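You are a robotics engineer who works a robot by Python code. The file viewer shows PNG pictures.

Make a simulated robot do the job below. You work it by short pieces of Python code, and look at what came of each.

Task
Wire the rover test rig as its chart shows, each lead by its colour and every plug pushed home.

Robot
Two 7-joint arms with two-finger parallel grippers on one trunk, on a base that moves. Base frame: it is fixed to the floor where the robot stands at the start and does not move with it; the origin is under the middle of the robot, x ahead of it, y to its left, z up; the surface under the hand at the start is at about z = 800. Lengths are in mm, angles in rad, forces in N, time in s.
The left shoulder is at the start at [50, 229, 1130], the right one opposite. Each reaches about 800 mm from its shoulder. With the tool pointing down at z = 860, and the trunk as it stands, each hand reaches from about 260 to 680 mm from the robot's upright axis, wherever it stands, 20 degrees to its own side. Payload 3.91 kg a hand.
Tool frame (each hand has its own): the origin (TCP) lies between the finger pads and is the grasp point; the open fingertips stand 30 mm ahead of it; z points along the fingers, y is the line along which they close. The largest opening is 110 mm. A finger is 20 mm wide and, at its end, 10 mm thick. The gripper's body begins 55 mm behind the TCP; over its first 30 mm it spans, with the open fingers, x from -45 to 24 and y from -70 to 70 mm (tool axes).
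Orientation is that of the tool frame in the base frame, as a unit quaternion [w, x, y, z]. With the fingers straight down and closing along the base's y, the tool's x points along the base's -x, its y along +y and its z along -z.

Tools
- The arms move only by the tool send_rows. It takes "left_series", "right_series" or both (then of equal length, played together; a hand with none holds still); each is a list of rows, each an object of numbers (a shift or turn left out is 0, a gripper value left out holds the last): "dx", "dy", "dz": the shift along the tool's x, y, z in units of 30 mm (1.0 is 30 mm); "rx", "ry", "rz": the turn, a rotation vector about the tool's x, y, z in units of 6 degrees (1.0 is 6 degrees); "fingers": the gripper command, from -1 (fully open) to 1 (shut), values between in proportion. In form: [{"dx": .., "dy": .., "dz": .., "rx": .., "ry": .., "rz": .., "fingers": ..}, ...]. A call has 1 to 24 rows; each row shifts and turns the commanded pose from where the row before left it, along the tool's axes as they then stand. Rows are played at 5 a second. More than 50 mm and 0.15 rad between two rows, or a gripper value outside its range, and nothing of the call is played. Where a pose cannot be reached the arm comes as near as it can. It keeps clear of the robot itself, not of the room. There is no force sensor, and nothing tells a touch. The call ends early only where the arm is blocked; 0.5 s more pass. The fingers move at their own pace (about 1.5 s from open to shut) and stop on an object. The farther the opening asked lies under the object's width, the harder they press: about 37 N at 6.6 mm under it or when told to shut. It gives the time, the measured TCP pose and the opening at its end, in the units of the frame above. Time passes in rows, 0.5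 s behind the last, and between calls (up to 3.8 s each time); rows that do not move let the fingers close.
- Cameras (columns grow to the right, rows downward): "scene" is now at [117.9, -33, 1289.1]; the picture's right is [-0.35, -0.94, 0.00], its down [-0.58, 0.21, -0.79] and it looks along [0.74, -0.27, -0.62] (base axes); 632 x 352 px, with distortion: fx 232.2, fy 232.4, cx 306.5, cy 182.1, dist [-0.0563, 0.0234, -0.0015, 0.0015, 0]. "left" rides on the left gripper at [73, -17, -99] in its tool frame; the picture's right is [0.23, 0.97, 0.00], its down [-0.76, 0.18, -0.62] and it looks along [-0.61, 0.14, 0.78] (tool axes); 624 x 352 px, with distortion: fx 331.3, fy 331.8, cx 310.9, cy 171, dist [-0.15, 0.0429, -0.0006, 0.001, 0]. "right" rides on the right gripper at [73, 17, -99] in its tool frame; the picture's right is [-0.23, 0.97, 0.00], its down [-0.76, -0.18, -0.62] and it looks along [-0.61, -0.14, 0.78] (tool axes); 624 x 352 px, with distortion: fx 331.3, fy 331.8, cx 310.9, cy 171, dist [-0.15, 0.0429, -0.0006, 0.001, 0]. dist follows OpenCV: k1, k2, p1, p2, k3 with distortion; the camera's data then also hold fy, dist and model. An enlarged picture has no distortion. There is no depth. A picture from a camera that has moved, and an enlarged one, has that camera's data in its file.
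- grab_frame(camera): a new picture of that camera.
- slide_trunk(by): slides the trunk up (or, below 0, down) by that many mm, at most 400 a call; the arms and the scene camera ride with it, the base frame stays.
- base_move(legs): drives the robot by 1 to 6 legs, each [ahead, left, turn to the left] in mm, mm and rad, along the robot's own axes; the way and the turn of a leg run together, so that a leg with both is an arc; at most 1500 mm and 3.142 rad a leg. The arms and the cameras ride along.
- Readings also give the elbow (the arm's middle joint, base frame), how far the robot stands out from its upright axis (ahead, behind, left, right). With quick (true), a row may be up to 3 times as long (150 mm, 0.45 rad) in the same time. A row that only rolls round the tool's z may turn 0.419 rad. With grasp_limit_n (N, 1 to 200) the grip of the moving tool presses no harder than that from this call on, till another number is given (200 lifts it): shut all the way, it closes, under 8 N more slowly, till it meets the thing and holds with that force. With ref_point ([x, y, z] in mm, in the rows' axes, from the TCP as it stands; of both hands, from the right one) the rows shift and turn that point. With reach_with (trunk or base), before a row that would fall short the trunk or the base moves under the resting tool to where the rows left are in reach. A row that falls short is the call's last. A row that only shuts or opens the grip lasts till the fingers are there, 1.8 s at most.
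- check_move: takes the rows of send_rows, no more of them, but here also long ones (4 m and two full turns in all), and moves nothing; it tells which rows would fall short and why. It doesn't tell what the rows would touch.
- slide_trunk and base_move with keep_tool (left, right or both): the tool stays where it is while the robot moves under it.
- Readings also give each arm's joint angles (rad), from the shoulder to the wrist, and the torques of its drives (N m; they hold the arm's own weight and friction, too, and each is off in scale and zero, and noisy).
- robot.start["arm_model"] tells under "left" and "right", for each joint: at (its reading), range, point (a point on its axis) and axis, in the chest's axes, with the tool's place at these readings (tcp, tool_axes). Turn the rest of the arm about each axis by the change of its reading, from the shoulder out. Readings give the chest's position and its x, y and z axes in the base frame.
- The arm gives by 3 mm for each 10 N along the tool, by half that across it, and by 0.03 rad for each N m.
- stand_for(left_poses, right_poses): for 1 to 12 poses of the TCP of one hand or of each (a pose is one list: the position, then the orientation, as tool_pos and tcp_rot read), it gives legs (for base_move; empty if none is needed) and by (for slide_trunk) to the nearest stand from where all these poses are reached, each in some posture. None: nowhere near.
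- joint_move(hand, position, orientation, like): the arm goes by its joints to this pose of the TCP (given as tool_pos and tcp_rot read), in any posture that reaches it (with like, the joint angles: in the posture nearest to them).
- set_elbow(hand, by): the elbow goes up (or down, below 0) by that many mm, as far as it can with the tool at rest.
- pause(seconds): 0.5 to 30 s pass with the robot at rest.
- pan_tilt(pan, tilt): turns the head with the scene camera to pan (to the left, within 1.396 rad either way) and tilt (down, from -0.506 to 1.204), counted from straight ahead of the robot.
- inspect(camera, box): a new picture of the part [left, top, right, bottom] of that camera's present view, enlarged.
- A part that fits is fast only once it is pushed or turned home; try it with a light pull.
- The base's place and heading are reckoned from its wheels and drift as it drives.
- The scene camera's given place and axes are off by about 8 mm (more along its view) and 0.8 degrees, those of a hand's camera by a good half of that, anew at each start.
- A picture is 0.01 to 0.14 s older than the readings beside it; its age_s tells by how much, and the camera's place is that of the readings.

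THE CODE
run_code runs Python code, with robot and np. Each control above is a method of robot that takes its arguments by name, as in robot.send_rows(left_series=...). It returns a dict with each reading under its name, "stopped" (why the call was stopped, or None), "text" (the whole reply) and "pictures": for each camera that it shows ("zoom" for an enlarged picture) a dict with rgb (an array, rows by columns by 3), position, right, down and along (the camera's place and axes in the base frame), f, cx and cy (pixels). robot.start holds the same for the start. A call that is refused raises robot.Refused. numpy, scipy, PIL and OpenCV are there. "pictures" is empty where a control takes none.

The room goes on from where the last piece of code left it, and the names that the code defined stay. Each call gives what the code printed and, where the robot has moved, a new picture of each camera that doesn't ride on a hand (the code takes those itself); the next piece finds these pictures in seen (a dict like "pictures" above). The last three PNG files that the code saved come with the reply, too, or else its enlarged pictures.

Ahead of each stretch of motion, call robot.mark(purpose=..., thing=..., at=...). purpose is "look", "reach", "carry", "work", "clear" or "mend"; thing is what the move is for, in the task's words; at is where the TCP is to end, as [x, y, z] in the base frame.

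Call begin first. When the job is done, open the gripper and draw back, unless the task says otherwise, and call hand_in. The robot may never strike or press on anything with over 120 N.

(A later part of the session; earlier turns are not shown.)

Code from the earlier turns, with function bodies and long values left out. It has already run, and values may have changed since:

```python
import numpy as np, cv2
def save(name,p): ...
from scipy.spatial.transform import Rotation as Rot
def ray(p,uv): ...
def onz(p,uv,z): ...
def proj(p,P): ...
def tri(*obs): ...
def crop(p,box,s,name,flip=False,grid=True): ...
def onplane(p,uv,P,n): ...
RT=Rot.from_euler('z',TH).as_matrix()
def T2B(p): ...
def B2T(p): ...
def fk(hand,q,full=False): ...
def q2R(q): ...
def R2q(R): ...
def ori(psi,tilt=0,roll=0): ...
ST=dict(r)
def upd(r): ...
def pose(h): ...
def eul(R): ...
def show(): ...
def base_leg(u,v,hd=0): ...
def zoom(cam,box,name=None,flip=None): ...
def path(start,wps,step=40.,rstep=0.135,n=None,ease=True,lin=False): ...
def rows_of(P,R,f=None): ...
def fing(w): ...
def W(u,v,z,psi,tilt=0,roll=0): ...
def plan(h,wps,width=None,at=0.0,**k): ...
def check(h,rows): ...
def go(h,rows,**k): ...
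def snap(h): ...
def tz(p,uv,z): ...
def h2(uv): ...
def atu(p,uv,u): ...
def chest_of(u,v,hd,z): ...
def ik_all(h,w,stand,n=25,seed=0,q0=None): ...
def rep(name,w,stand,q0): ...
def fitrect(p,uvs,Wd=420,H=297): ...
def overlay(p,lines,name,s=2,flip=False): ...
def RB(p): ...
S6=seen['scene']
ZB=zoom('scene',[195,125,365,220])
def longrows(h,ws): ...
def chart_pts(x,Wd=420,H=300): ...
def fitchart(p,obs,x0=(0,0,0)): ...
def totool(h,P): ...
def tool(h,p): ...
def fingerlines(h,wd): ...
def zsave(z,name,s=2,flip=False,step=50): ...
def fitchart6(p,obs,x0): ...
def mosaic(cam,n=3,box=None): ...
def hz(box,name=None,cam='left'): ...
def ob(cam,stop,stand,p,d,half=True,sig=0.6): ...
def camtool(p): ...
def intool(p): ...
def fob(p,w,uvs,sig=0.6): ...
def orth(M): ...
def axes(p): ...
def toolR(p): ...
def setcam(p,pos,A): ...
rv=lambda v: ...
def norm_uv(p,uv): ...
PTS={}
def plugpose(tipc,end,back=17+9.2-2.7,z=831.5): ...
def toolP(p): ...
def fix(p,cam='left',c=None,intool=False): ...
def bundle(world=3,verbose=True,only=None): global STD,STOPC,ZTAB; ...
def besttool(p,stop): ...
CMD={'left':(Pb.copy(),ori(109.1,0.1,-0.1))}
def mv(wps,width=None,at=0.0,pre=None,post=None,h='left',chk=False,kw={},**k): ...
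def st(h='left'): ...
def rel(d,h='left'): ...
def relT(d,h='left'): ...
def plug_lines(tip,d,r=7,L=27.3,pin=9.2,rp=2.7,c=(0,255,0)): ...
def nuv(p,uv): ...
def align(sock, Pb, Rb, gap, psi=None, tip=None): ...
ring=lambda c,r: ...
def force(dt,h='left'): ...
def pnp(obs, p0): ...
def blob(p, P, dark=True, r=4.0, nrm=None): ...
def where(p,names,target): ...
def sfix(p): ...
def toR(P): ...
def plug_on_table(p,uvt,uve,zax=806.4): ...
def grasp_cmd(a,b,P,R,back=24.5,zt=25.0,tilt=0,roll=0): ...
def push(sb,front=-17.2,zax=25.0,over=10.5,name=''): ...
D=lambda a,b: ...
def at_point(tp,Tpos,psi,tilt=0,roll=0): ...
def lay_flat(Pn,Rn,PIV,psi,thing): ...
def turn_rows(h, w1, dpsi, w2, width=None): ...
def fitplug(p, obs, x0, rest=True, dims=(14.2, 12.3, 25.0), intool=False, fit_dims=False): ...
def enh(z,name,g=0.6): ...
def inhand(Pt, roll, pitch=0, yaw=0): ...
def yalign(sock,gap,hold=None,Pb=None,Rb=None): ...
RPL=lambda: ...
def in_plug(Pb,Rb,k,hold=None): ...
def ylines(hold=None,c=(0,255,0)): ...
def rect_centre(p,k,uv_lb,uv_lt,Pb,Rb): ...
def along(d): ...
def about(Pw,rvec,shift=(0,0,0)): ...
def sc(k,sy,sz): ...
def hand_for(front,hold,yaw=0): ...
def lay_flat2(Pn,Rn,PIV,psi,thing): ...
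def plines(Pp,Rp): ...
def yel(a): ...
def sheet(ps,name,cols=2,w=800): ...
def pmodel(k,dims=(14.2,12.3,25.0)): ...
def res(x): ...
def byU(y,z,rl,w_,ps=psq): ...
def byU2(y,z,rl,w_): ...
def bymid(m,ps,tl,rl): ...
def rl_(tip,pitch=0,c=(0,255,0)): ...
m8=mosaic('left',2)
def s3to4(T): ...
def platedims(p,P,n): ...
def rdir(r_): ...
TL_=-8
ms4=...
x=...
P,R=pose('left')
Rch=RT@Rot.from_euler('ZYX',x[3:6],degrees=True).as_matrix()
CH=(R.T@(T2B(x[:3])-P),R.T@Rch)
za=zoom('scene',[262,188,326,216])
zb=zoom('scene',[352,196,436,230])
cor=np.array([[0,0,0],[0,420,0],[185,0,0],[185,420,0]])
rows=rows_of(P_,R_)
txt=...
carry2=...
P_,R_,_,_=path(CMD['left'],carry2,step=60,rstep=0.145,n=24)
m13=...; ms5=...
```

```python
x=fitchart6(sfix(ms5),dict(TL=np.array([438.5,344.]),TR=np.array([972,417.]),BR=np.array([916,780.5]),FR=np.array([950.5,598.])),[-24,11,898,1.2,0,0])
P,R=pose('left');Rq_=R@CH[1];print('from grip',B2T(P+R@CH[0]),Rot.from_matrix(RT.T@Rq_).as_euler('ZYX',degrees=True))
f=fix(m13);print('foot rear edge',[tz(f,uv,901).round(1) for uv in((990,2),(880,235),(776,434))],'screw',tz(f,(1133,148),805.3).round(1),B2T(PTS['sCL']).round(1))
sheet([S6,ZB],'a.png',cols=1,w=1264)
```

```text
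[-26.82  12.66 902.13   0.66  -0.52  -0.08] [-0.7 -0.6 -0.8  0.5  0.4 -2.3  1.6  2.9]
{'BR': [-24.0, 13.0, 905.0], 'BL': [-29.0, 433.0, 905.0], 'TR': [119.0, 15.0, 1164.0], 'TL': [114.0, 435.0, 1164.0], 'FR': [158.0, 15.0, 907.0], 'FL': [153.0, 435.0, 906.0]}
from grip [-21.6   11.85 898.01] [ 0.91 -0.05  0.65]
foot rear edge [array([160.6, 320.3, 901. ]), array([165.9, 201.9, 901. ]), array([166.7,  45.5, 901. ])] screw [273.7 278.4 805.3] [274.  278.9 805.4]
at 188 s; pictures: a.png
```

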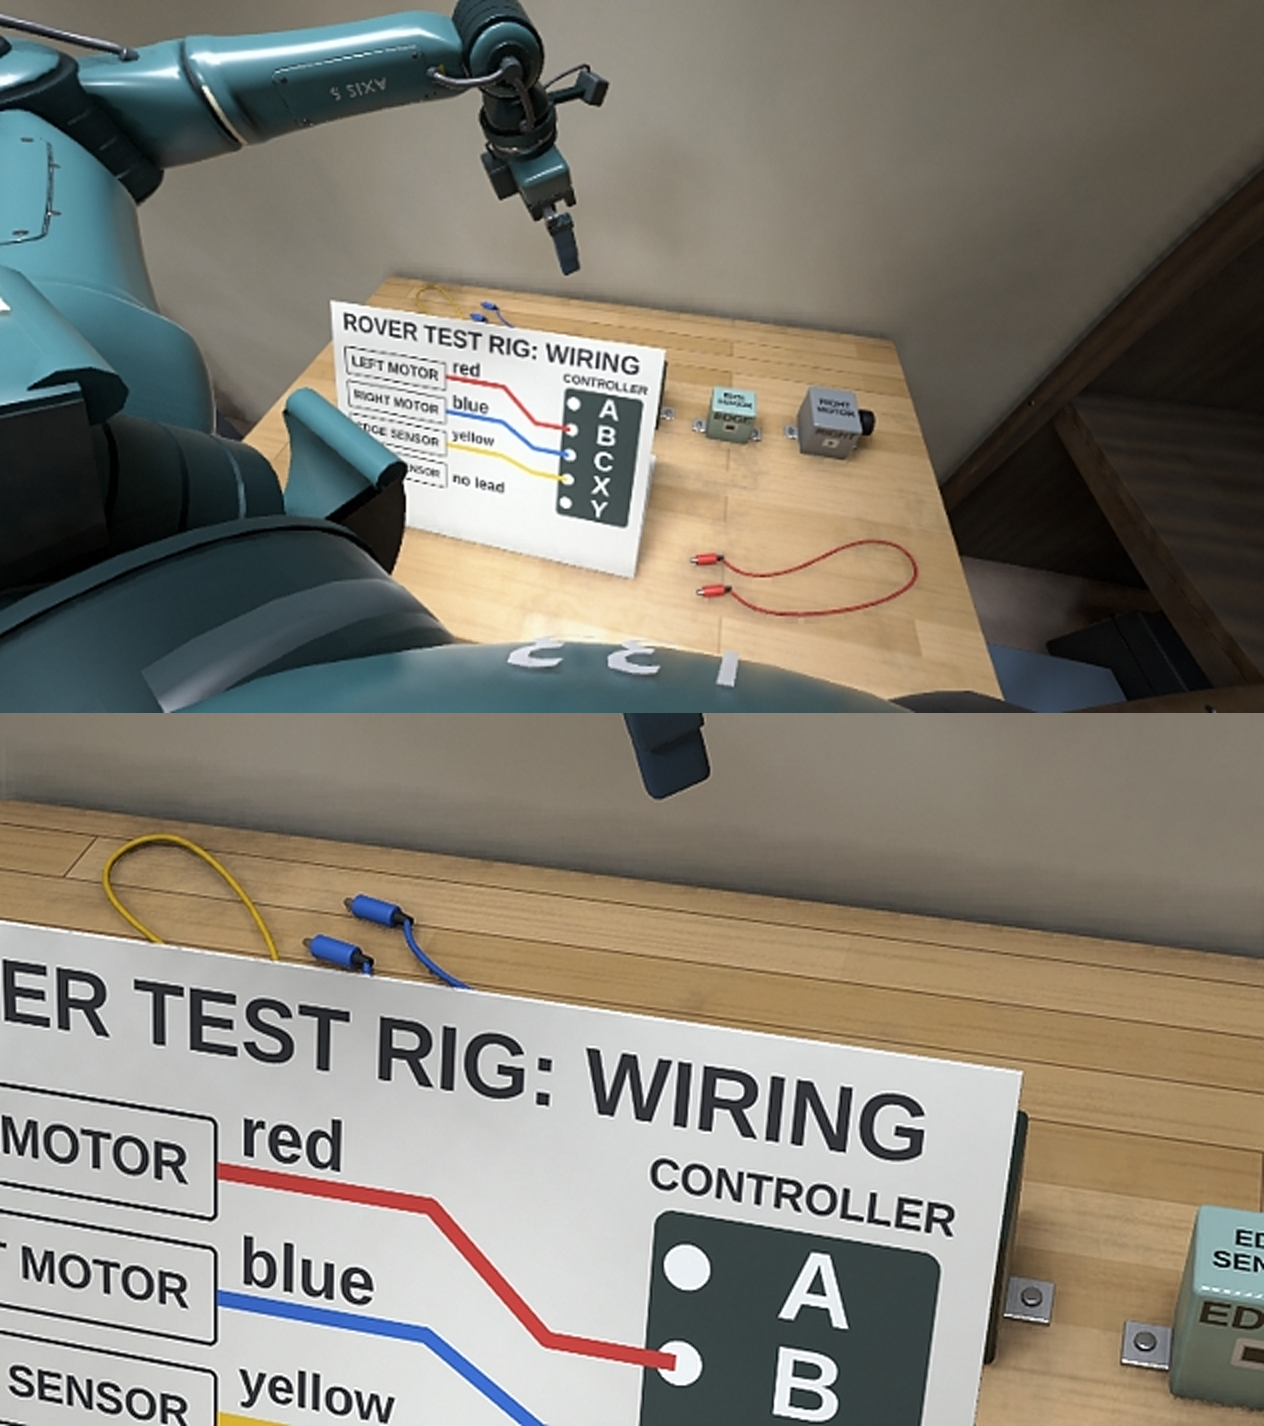

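```python
x0=fitchart6(sfix(S6),dict(TL=np.array(h2((331,301))),TR=np.array(h2((665,350))),BR=np.array(h2((634,576))),FR=np.array(h2((656,456)))),[4,11,800,1.2,0,0])
print('orig in frame 5',s3to4(x0[:3]),x0[3]-0.18)
tq1=np.array(ST['left_joint torques'])
w=W(107,220.5,1056,271.3,TL_,-29.7)
robot.mark(purpose='carry',thing='wiring chart, back to its place',at=w[0].tolist())
mv([w],n=7,chk=True);st();print('force',force(np.array(ST['left_joint torques'])-tq1))
z30=hz([400,40,600,230]);enh(z30,'z1.png',0.8)
zs=zoom('scene',[290,190,440,290]);enh(zs,'zs.png',0.8)
```

```text
[ -9.09  12.14 807.02   1.17   0.96  -0.46] [-0.2  0.   0.   0.  -0.1 -0.5  0.4  0.5]
{'BR': [-6.0, 12.0, 810.0], 'BL': [-15.0, 432.0, 807.0], 'TR': [144.0, 17.0, 1065.0], 'TL': [135.0, 437.0, 1062.0], 'FR': [176.0, 16.0, 807.0], 'FL': [167.0, 436.0, 804.0]}
orig in frame 5 [ -4.61  13.85 807.02] 0.989644648516284
7 every row is in reach
left T [ 109.44  220.01 1057.7 ] [-89.27  -7.97 -29.61] err [ 2.44 -0.49  1.7 ] w 2.6 elbow [  -4.  392. 1317.] q [1.9, 1.19, -2.2, 1.72, -1.22, 1.7, 2.35] t 189.6 None
force [-2.34  3.38  2.04]
at 190 s; pictures: scene, z1.png, zs.png
```

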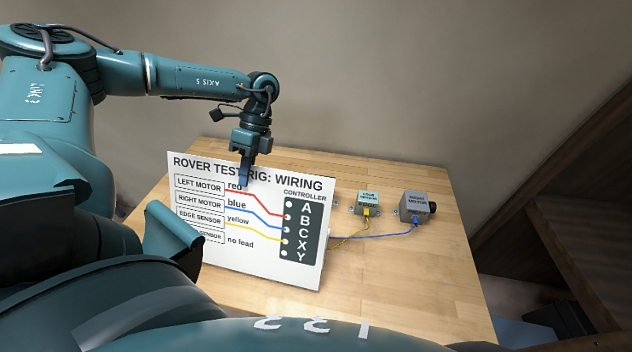

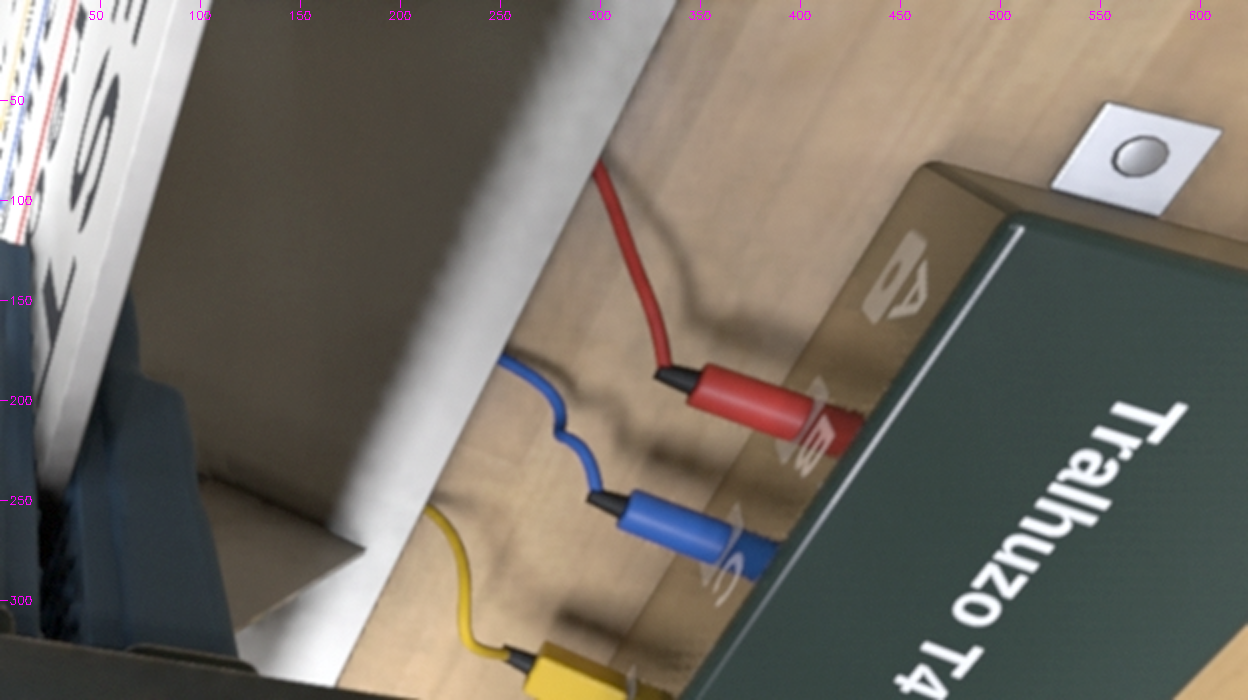

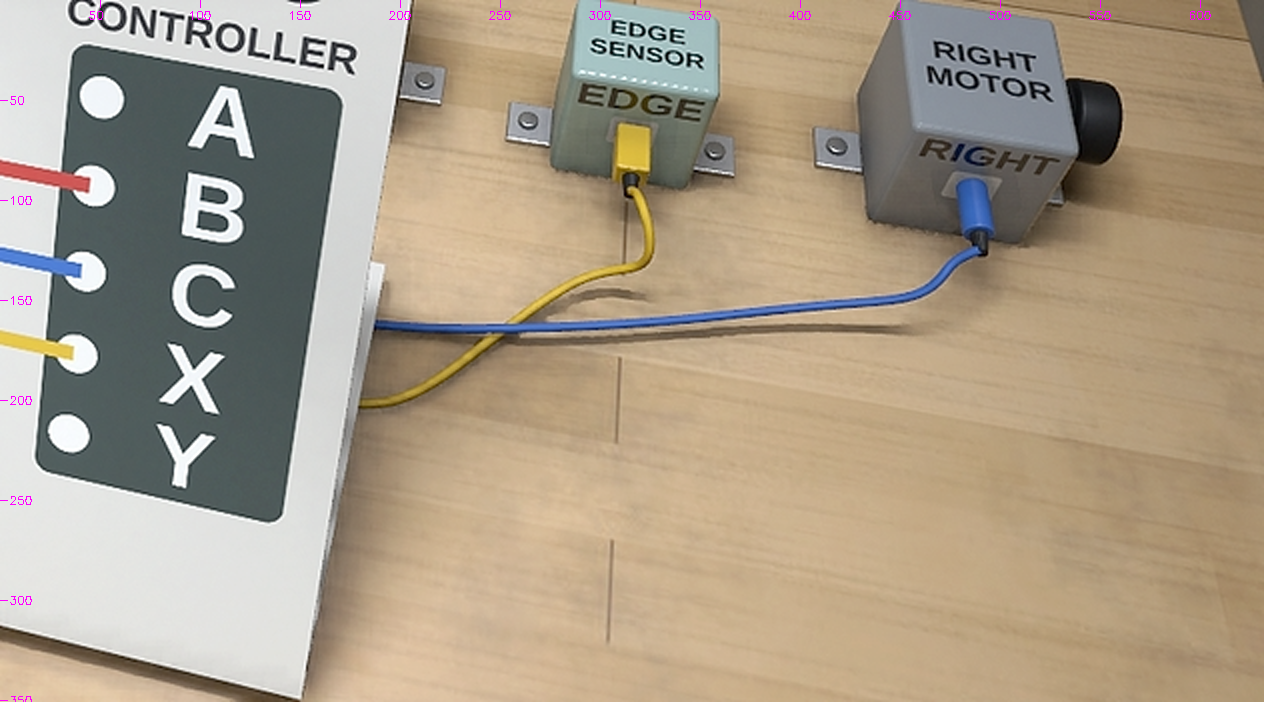

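```python
tq1=np.array(ST['left_joint torques'])
w=W(101.5,220.5,1049.5,271.3,TL_,-28.2)
robot.mark(purpose='carry',thing='wiring chart, set down in its place',at=w[0].tolist())
mv([w],n=3,chk=True);st();print('force',force(np.array(ST['left_joint torques'])-tq1))
z31=hz([400,40,600,230]);enh(z31,'z1.png',0.8)
zs=zoom('scene',[290,225,370,300]);enh(zs,'zs.png',0.8)
```

```text
3 every row is in reach
left T [ 103.33  221.19 1052.8 ] [-88.98  -7.92 -28.04] err [1.83 0.69 3.3 ] w 2.6 elbow [  -7.  397. 1314.] q [1.9, 1.21, -2.2, 1.75, -1.24, 1.67, 2.37] t 190.5 None
force [ 0.35 -0.56 -4.02]
at 190 s; pictures: scene, z1.png, zs.png
```

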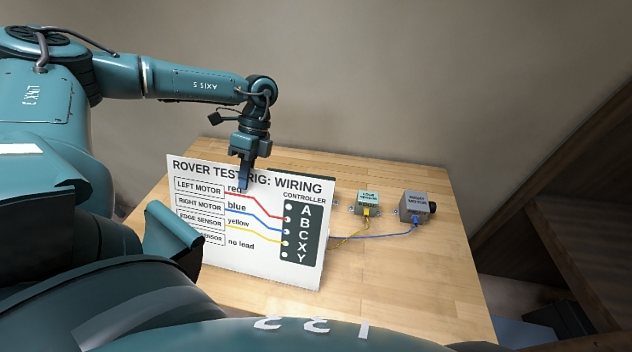

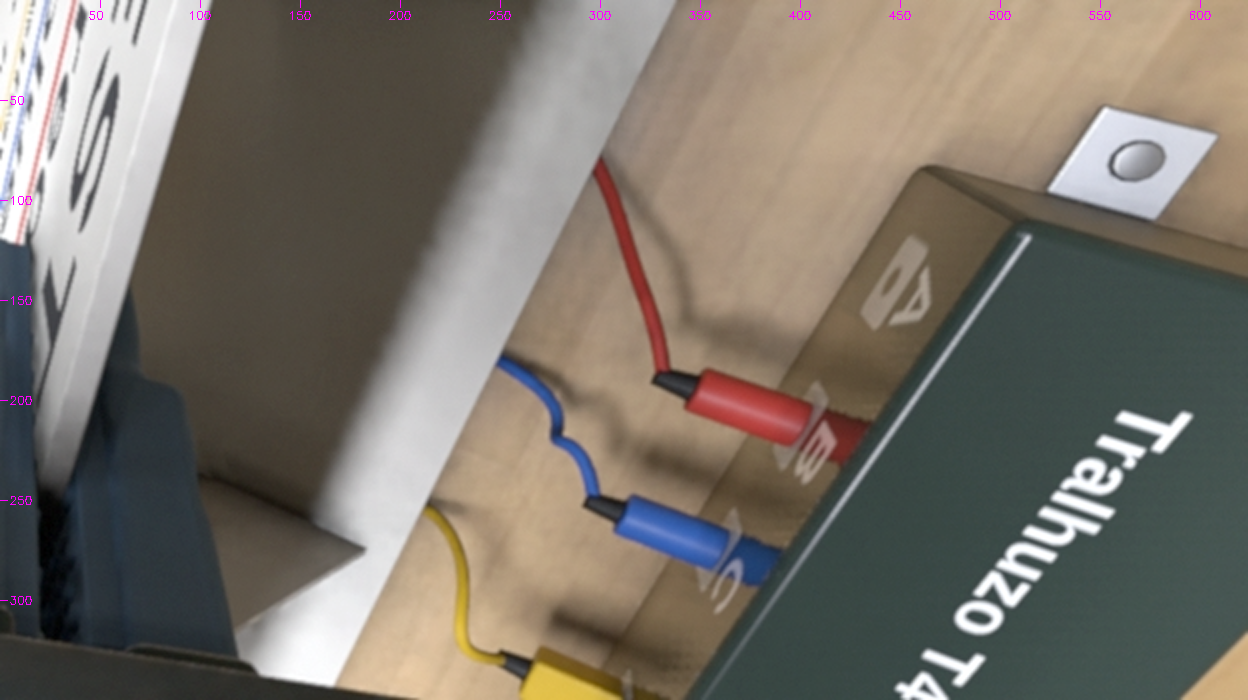

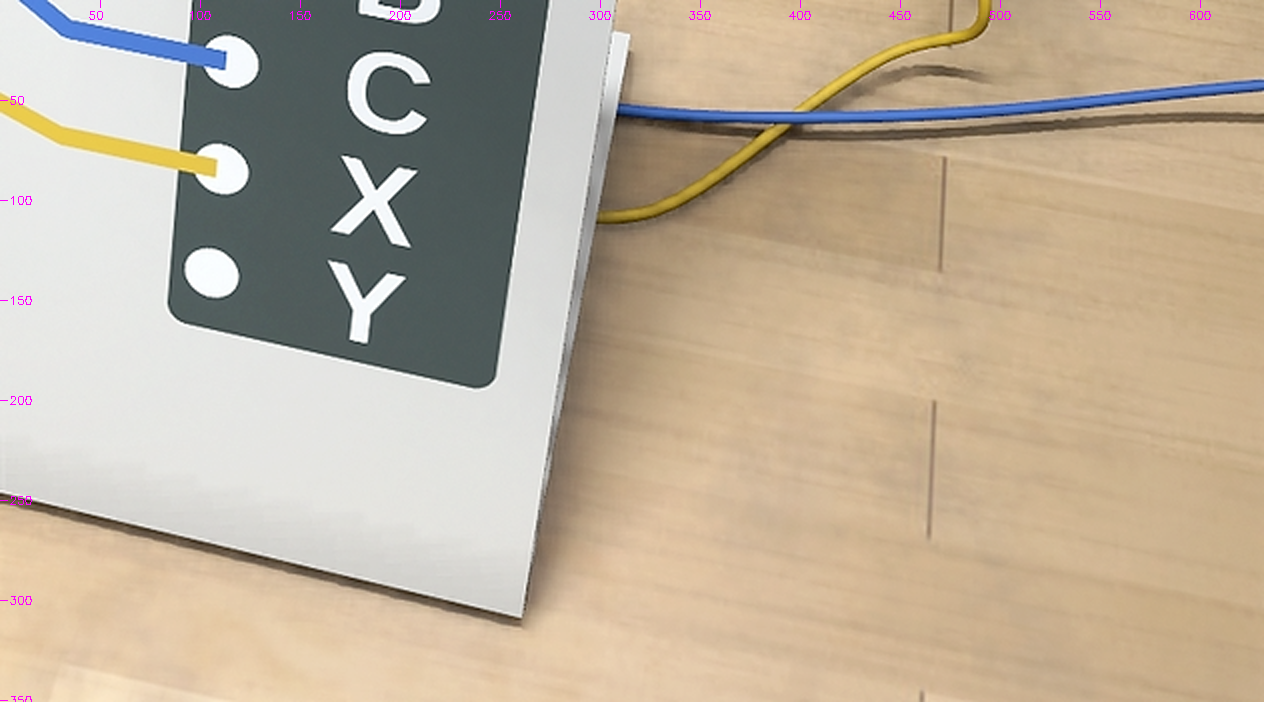

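```python
robot.mark(purpose='clear',thing='wiring chart',at=CMD['left'][0].tolist())
go('left',[dict(fingers=fing(60))]);st()
m14=mosaic('left',2);save('m1.png',m14['rgb'])
ms6=mosaic('scene',2,[140,120,460,320]);save('ms.png',ms6['rgb'])
```

```text
left T [ 103.66  222.68 1050.8 ] [-88.98  -7.92 -28.04] err [2.16 2.18 1.3 ] w 60.5 elbow [  -4.  397. 1315.] q [1.9, 1.22, -2.2, 1.76, -1.24, 1.67, 2.38] t 191.4 None
at 191 s; pictures: scene, m1.png, ms.png
```

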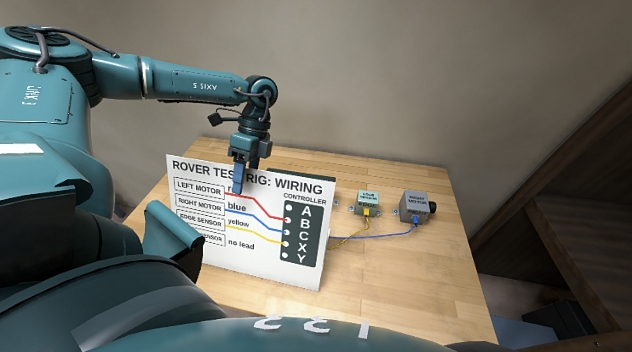

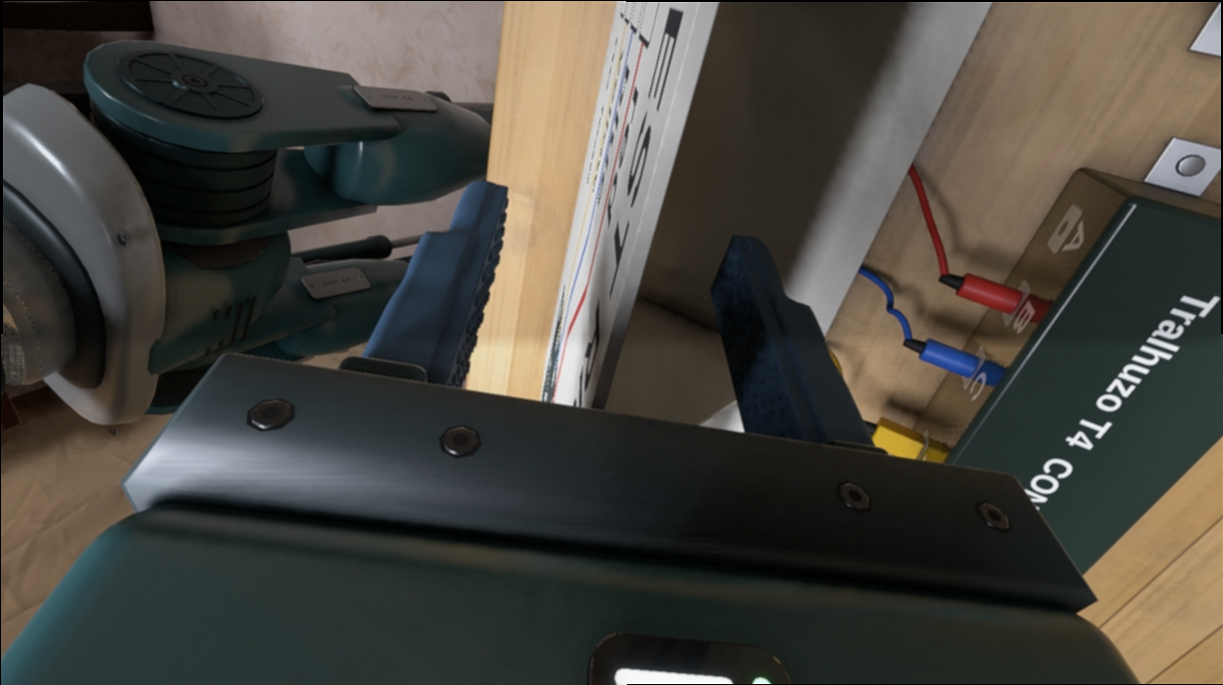

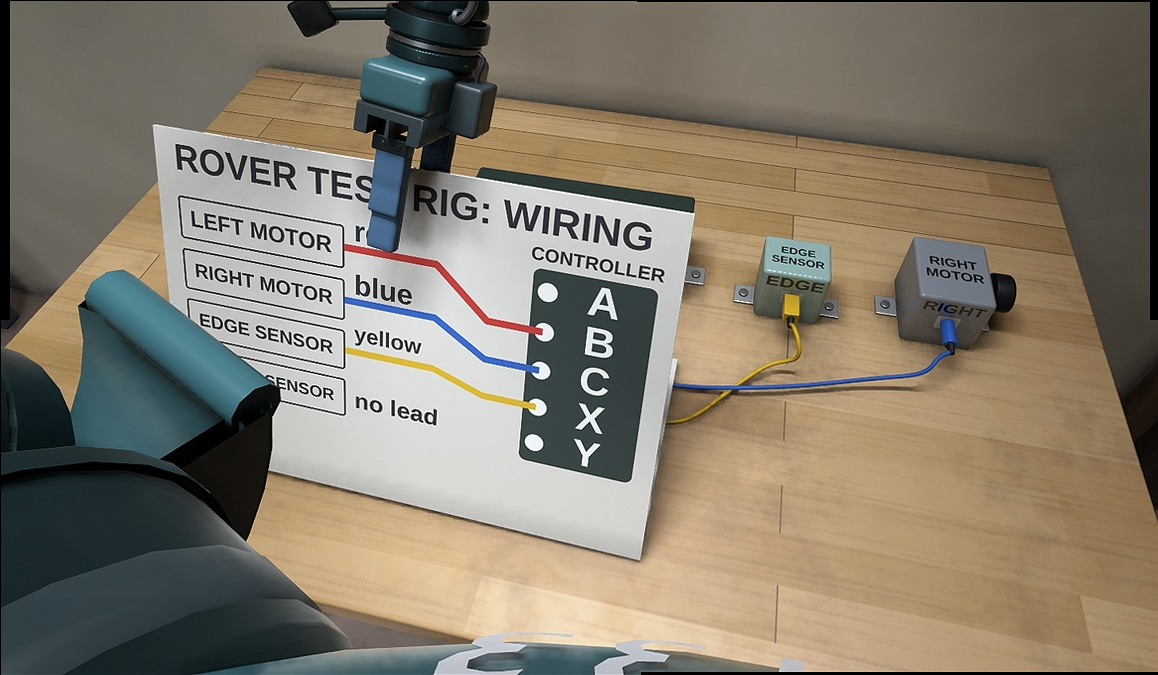

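```python
x1=fitchart6(sfix(ms6),dict(TL=np.array([152.8,124.]),TR=np.array([694,213.]),BR=np.array([640,558.5]),FR=np.array([678,360.])),[-24,11,800,1.2,-2,0])
def cpts(x,conv=None):
    Rr=Rot.from_euler('ZYX',x[3:6],degrees=True).as_matrix()
    o={k:np.array(x[:3])+Rr@np.array(m,float) for k,m in dict(front=[0,210,0],foot=[92,210,0],com=[85,210,90],panel=[76,210,132],top=[148.5,210,261]).items()}
    return {k:(conv(v) if conv else v) for k,v in o.items()}
now=cpts(x1)
for nm,xo in (('fit of first picture',x0),('noted pose',[3.6,10,800,1.4,0,0])):
    og=cpts(xo,s3to4);print(nm,{k:(np.round(now[k]-og[k]).tolist(),round(np.linalg.norm(now[k]-og[k]))) for k in now})
```

```text
[-26.6   11.43 808.68   0.57  -2.26  -0.08] [-0.7 -0.7 -0.7  0.5  0.9 -2.1  0.8  2.7]
{'BR': [-24.0, 11.0, 812.0], 'BL': [-28.0, 431.0, 811.0], 'TR': [111.0, 13.0, 1075.0], 'TL': [107.0, 433.0, 1074.0], 'FR': [158.0, 13.0, 819.0], 'FL': [154.0, 433.0, 818.0]}
fit of first picture {'front': ([-20.0, -2.0, 3.0], 21), 'foot': ([-20.0, -3.0, 8.0], 22), 'com': ([-26.0, -4.0, 8.0], 27), 'panel': ([-28.0, -4.0, 7.0], 29), 'top': ([-35.0, -5.0, 11.0], 37)}
noted pose {'front': ([-32.0, -0.0, 8.0], 33), 'foot': ([-32.0, -1.0, 12.0], 35), 'com': ([-36.0, -1.0, 12.0], 38), 'panel': ([-38.0, -1.0, 11.0], 39), 'top': ([-43.0, -2.0, 14.0], 45)}
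at 191 s; pictures: none, as the robot has not moved
```

```python
Pc,Rc=CMD['left'];upn=-ori(271.3,0,-27.5)[:,2]
wps=[(Pc+upn*72,Rc),W(128,226,1175,268,-3,-12),W(100,232,1215,265,0,0)]
robot.mark(purpose='clear',thing='wiring chart',at=wps[-1][0].tolist())
r=mv(wps,step=32,width=110,at=0.3,chk=True);show()
if r:
    m15=mosaic('left',2);save('m1.png',m15['rgb'])
    ms7=mosaic('scene',2,[140,120,460,320]);save('ms.png',ms7['rgb'])
```

```text
9 every row is in reach
left T [ 102.72  232.19 1215.  ] psi,tilt,roll [-95.02  -0.32  -0.07] w 109.8 elbow [ -81.42  446.79 1307.3 ] q [2.28, 1.5, -1.89, 2.05, -1.35, 1.89, 2.42]
right T [-105.51 -440.08 1310.  ] psi,tilt,roll [-20.55   0.11   0.04] w 109.9 elbow [-397.59 -504.6  1473.5 ] q [-0.28, 2.23, 0.64, 1.87, -0.89, 1.62, -2.52]
base [-348.    -30.13] -0.356 chest z 1285.1 t 193.7 stopped None out [420.0, 295.0, 598.0, 541.0]
at 194 s; pictures: scene, m1.png, ms.png
```

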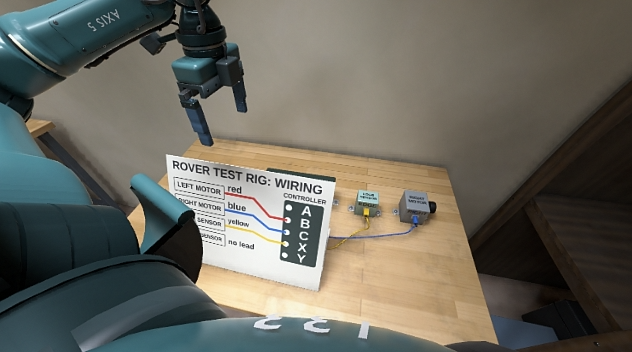

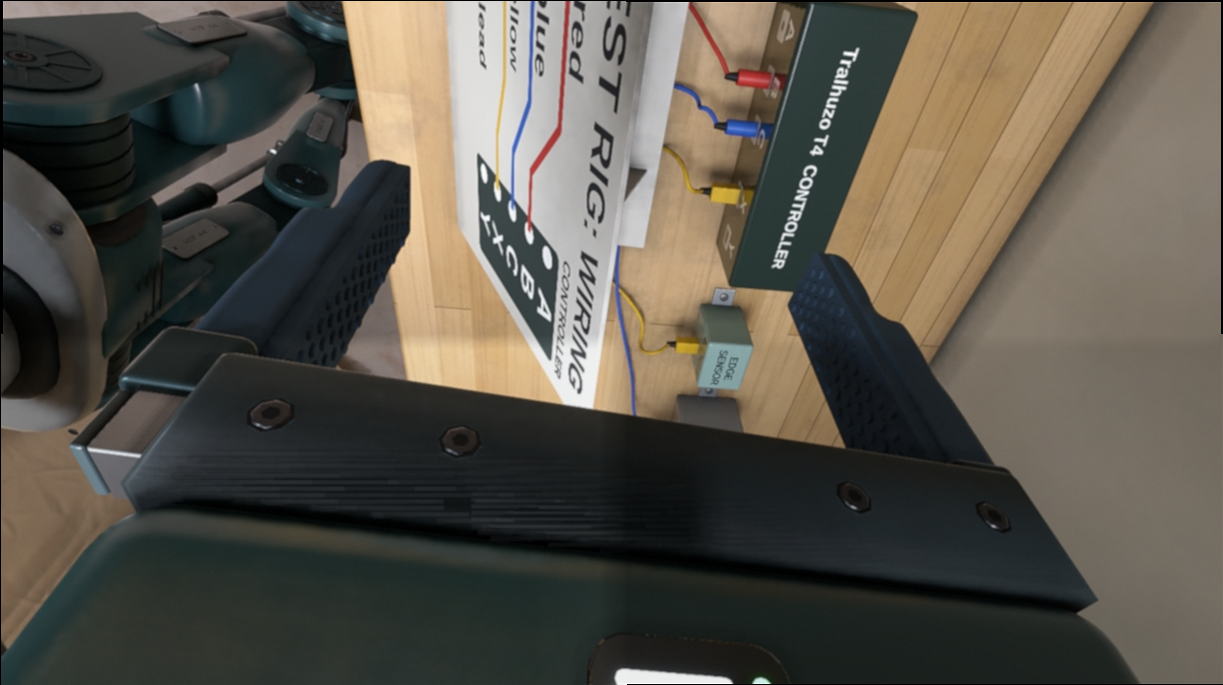

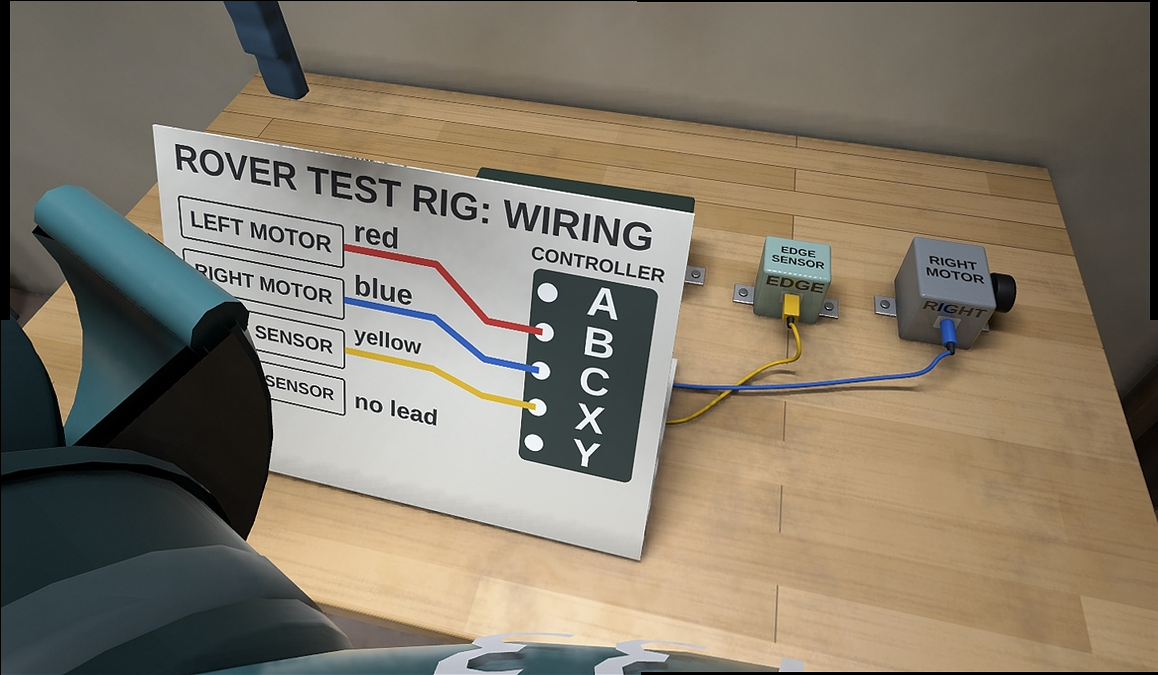

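```python
za=hz([345,20,420,115]);zb=hz([320,150,390,200]);zc=zoom('scene',[352,196,436,232])
enh(za,'zA.png',0.8);enh(zb,'zB.png',0.8);enh(zc,'zC.png',0.8)
```

```text
at 194 s; pictures: zA.png, zB.png, zC.png
```

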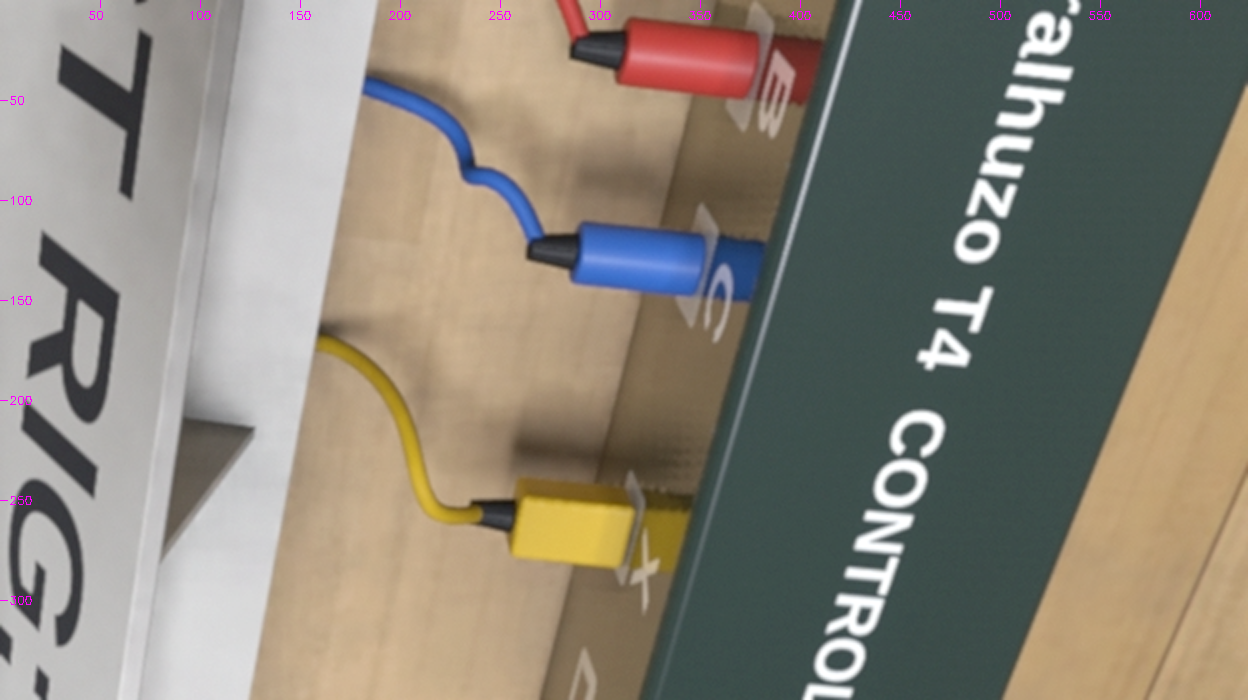

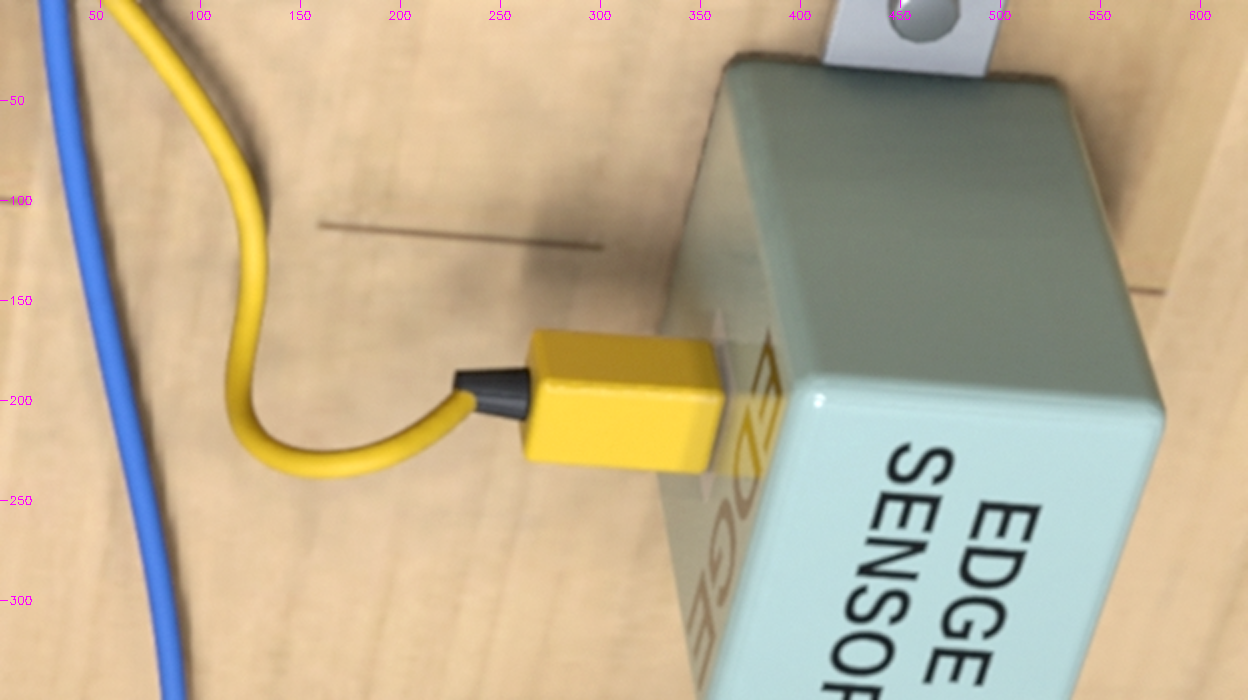

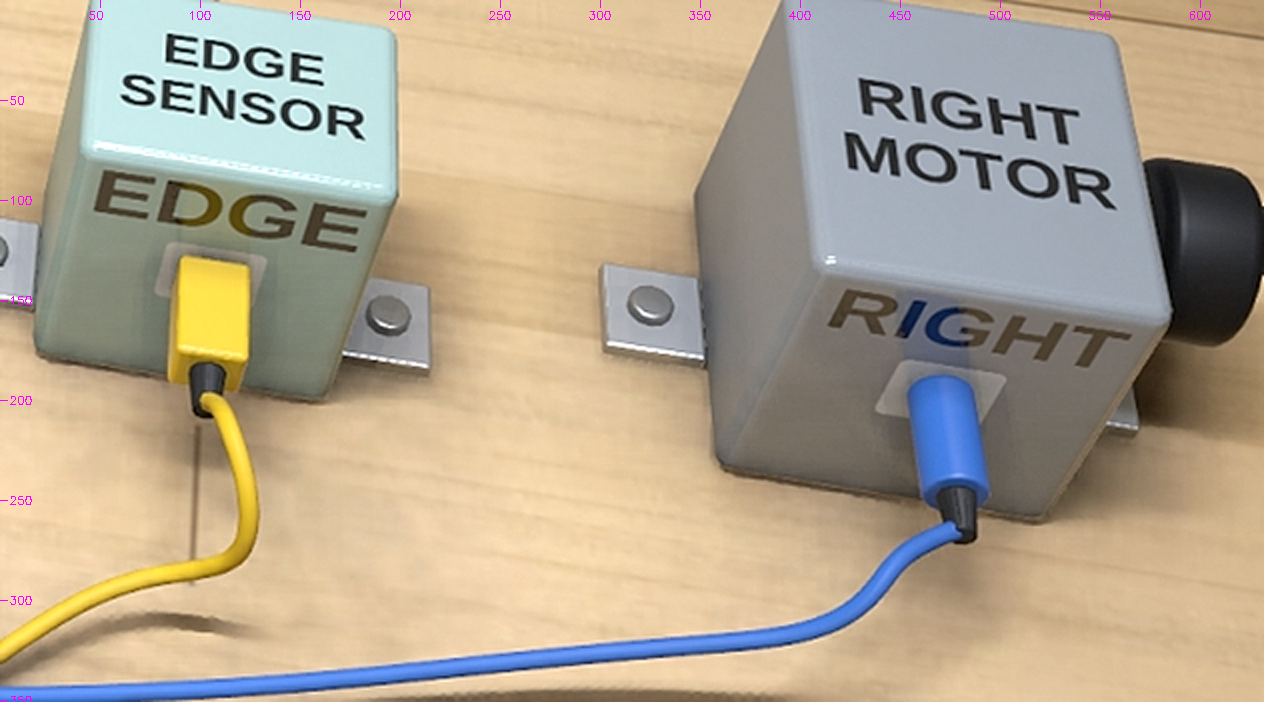

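Request:
hand_in()

```text
Handed in.
```

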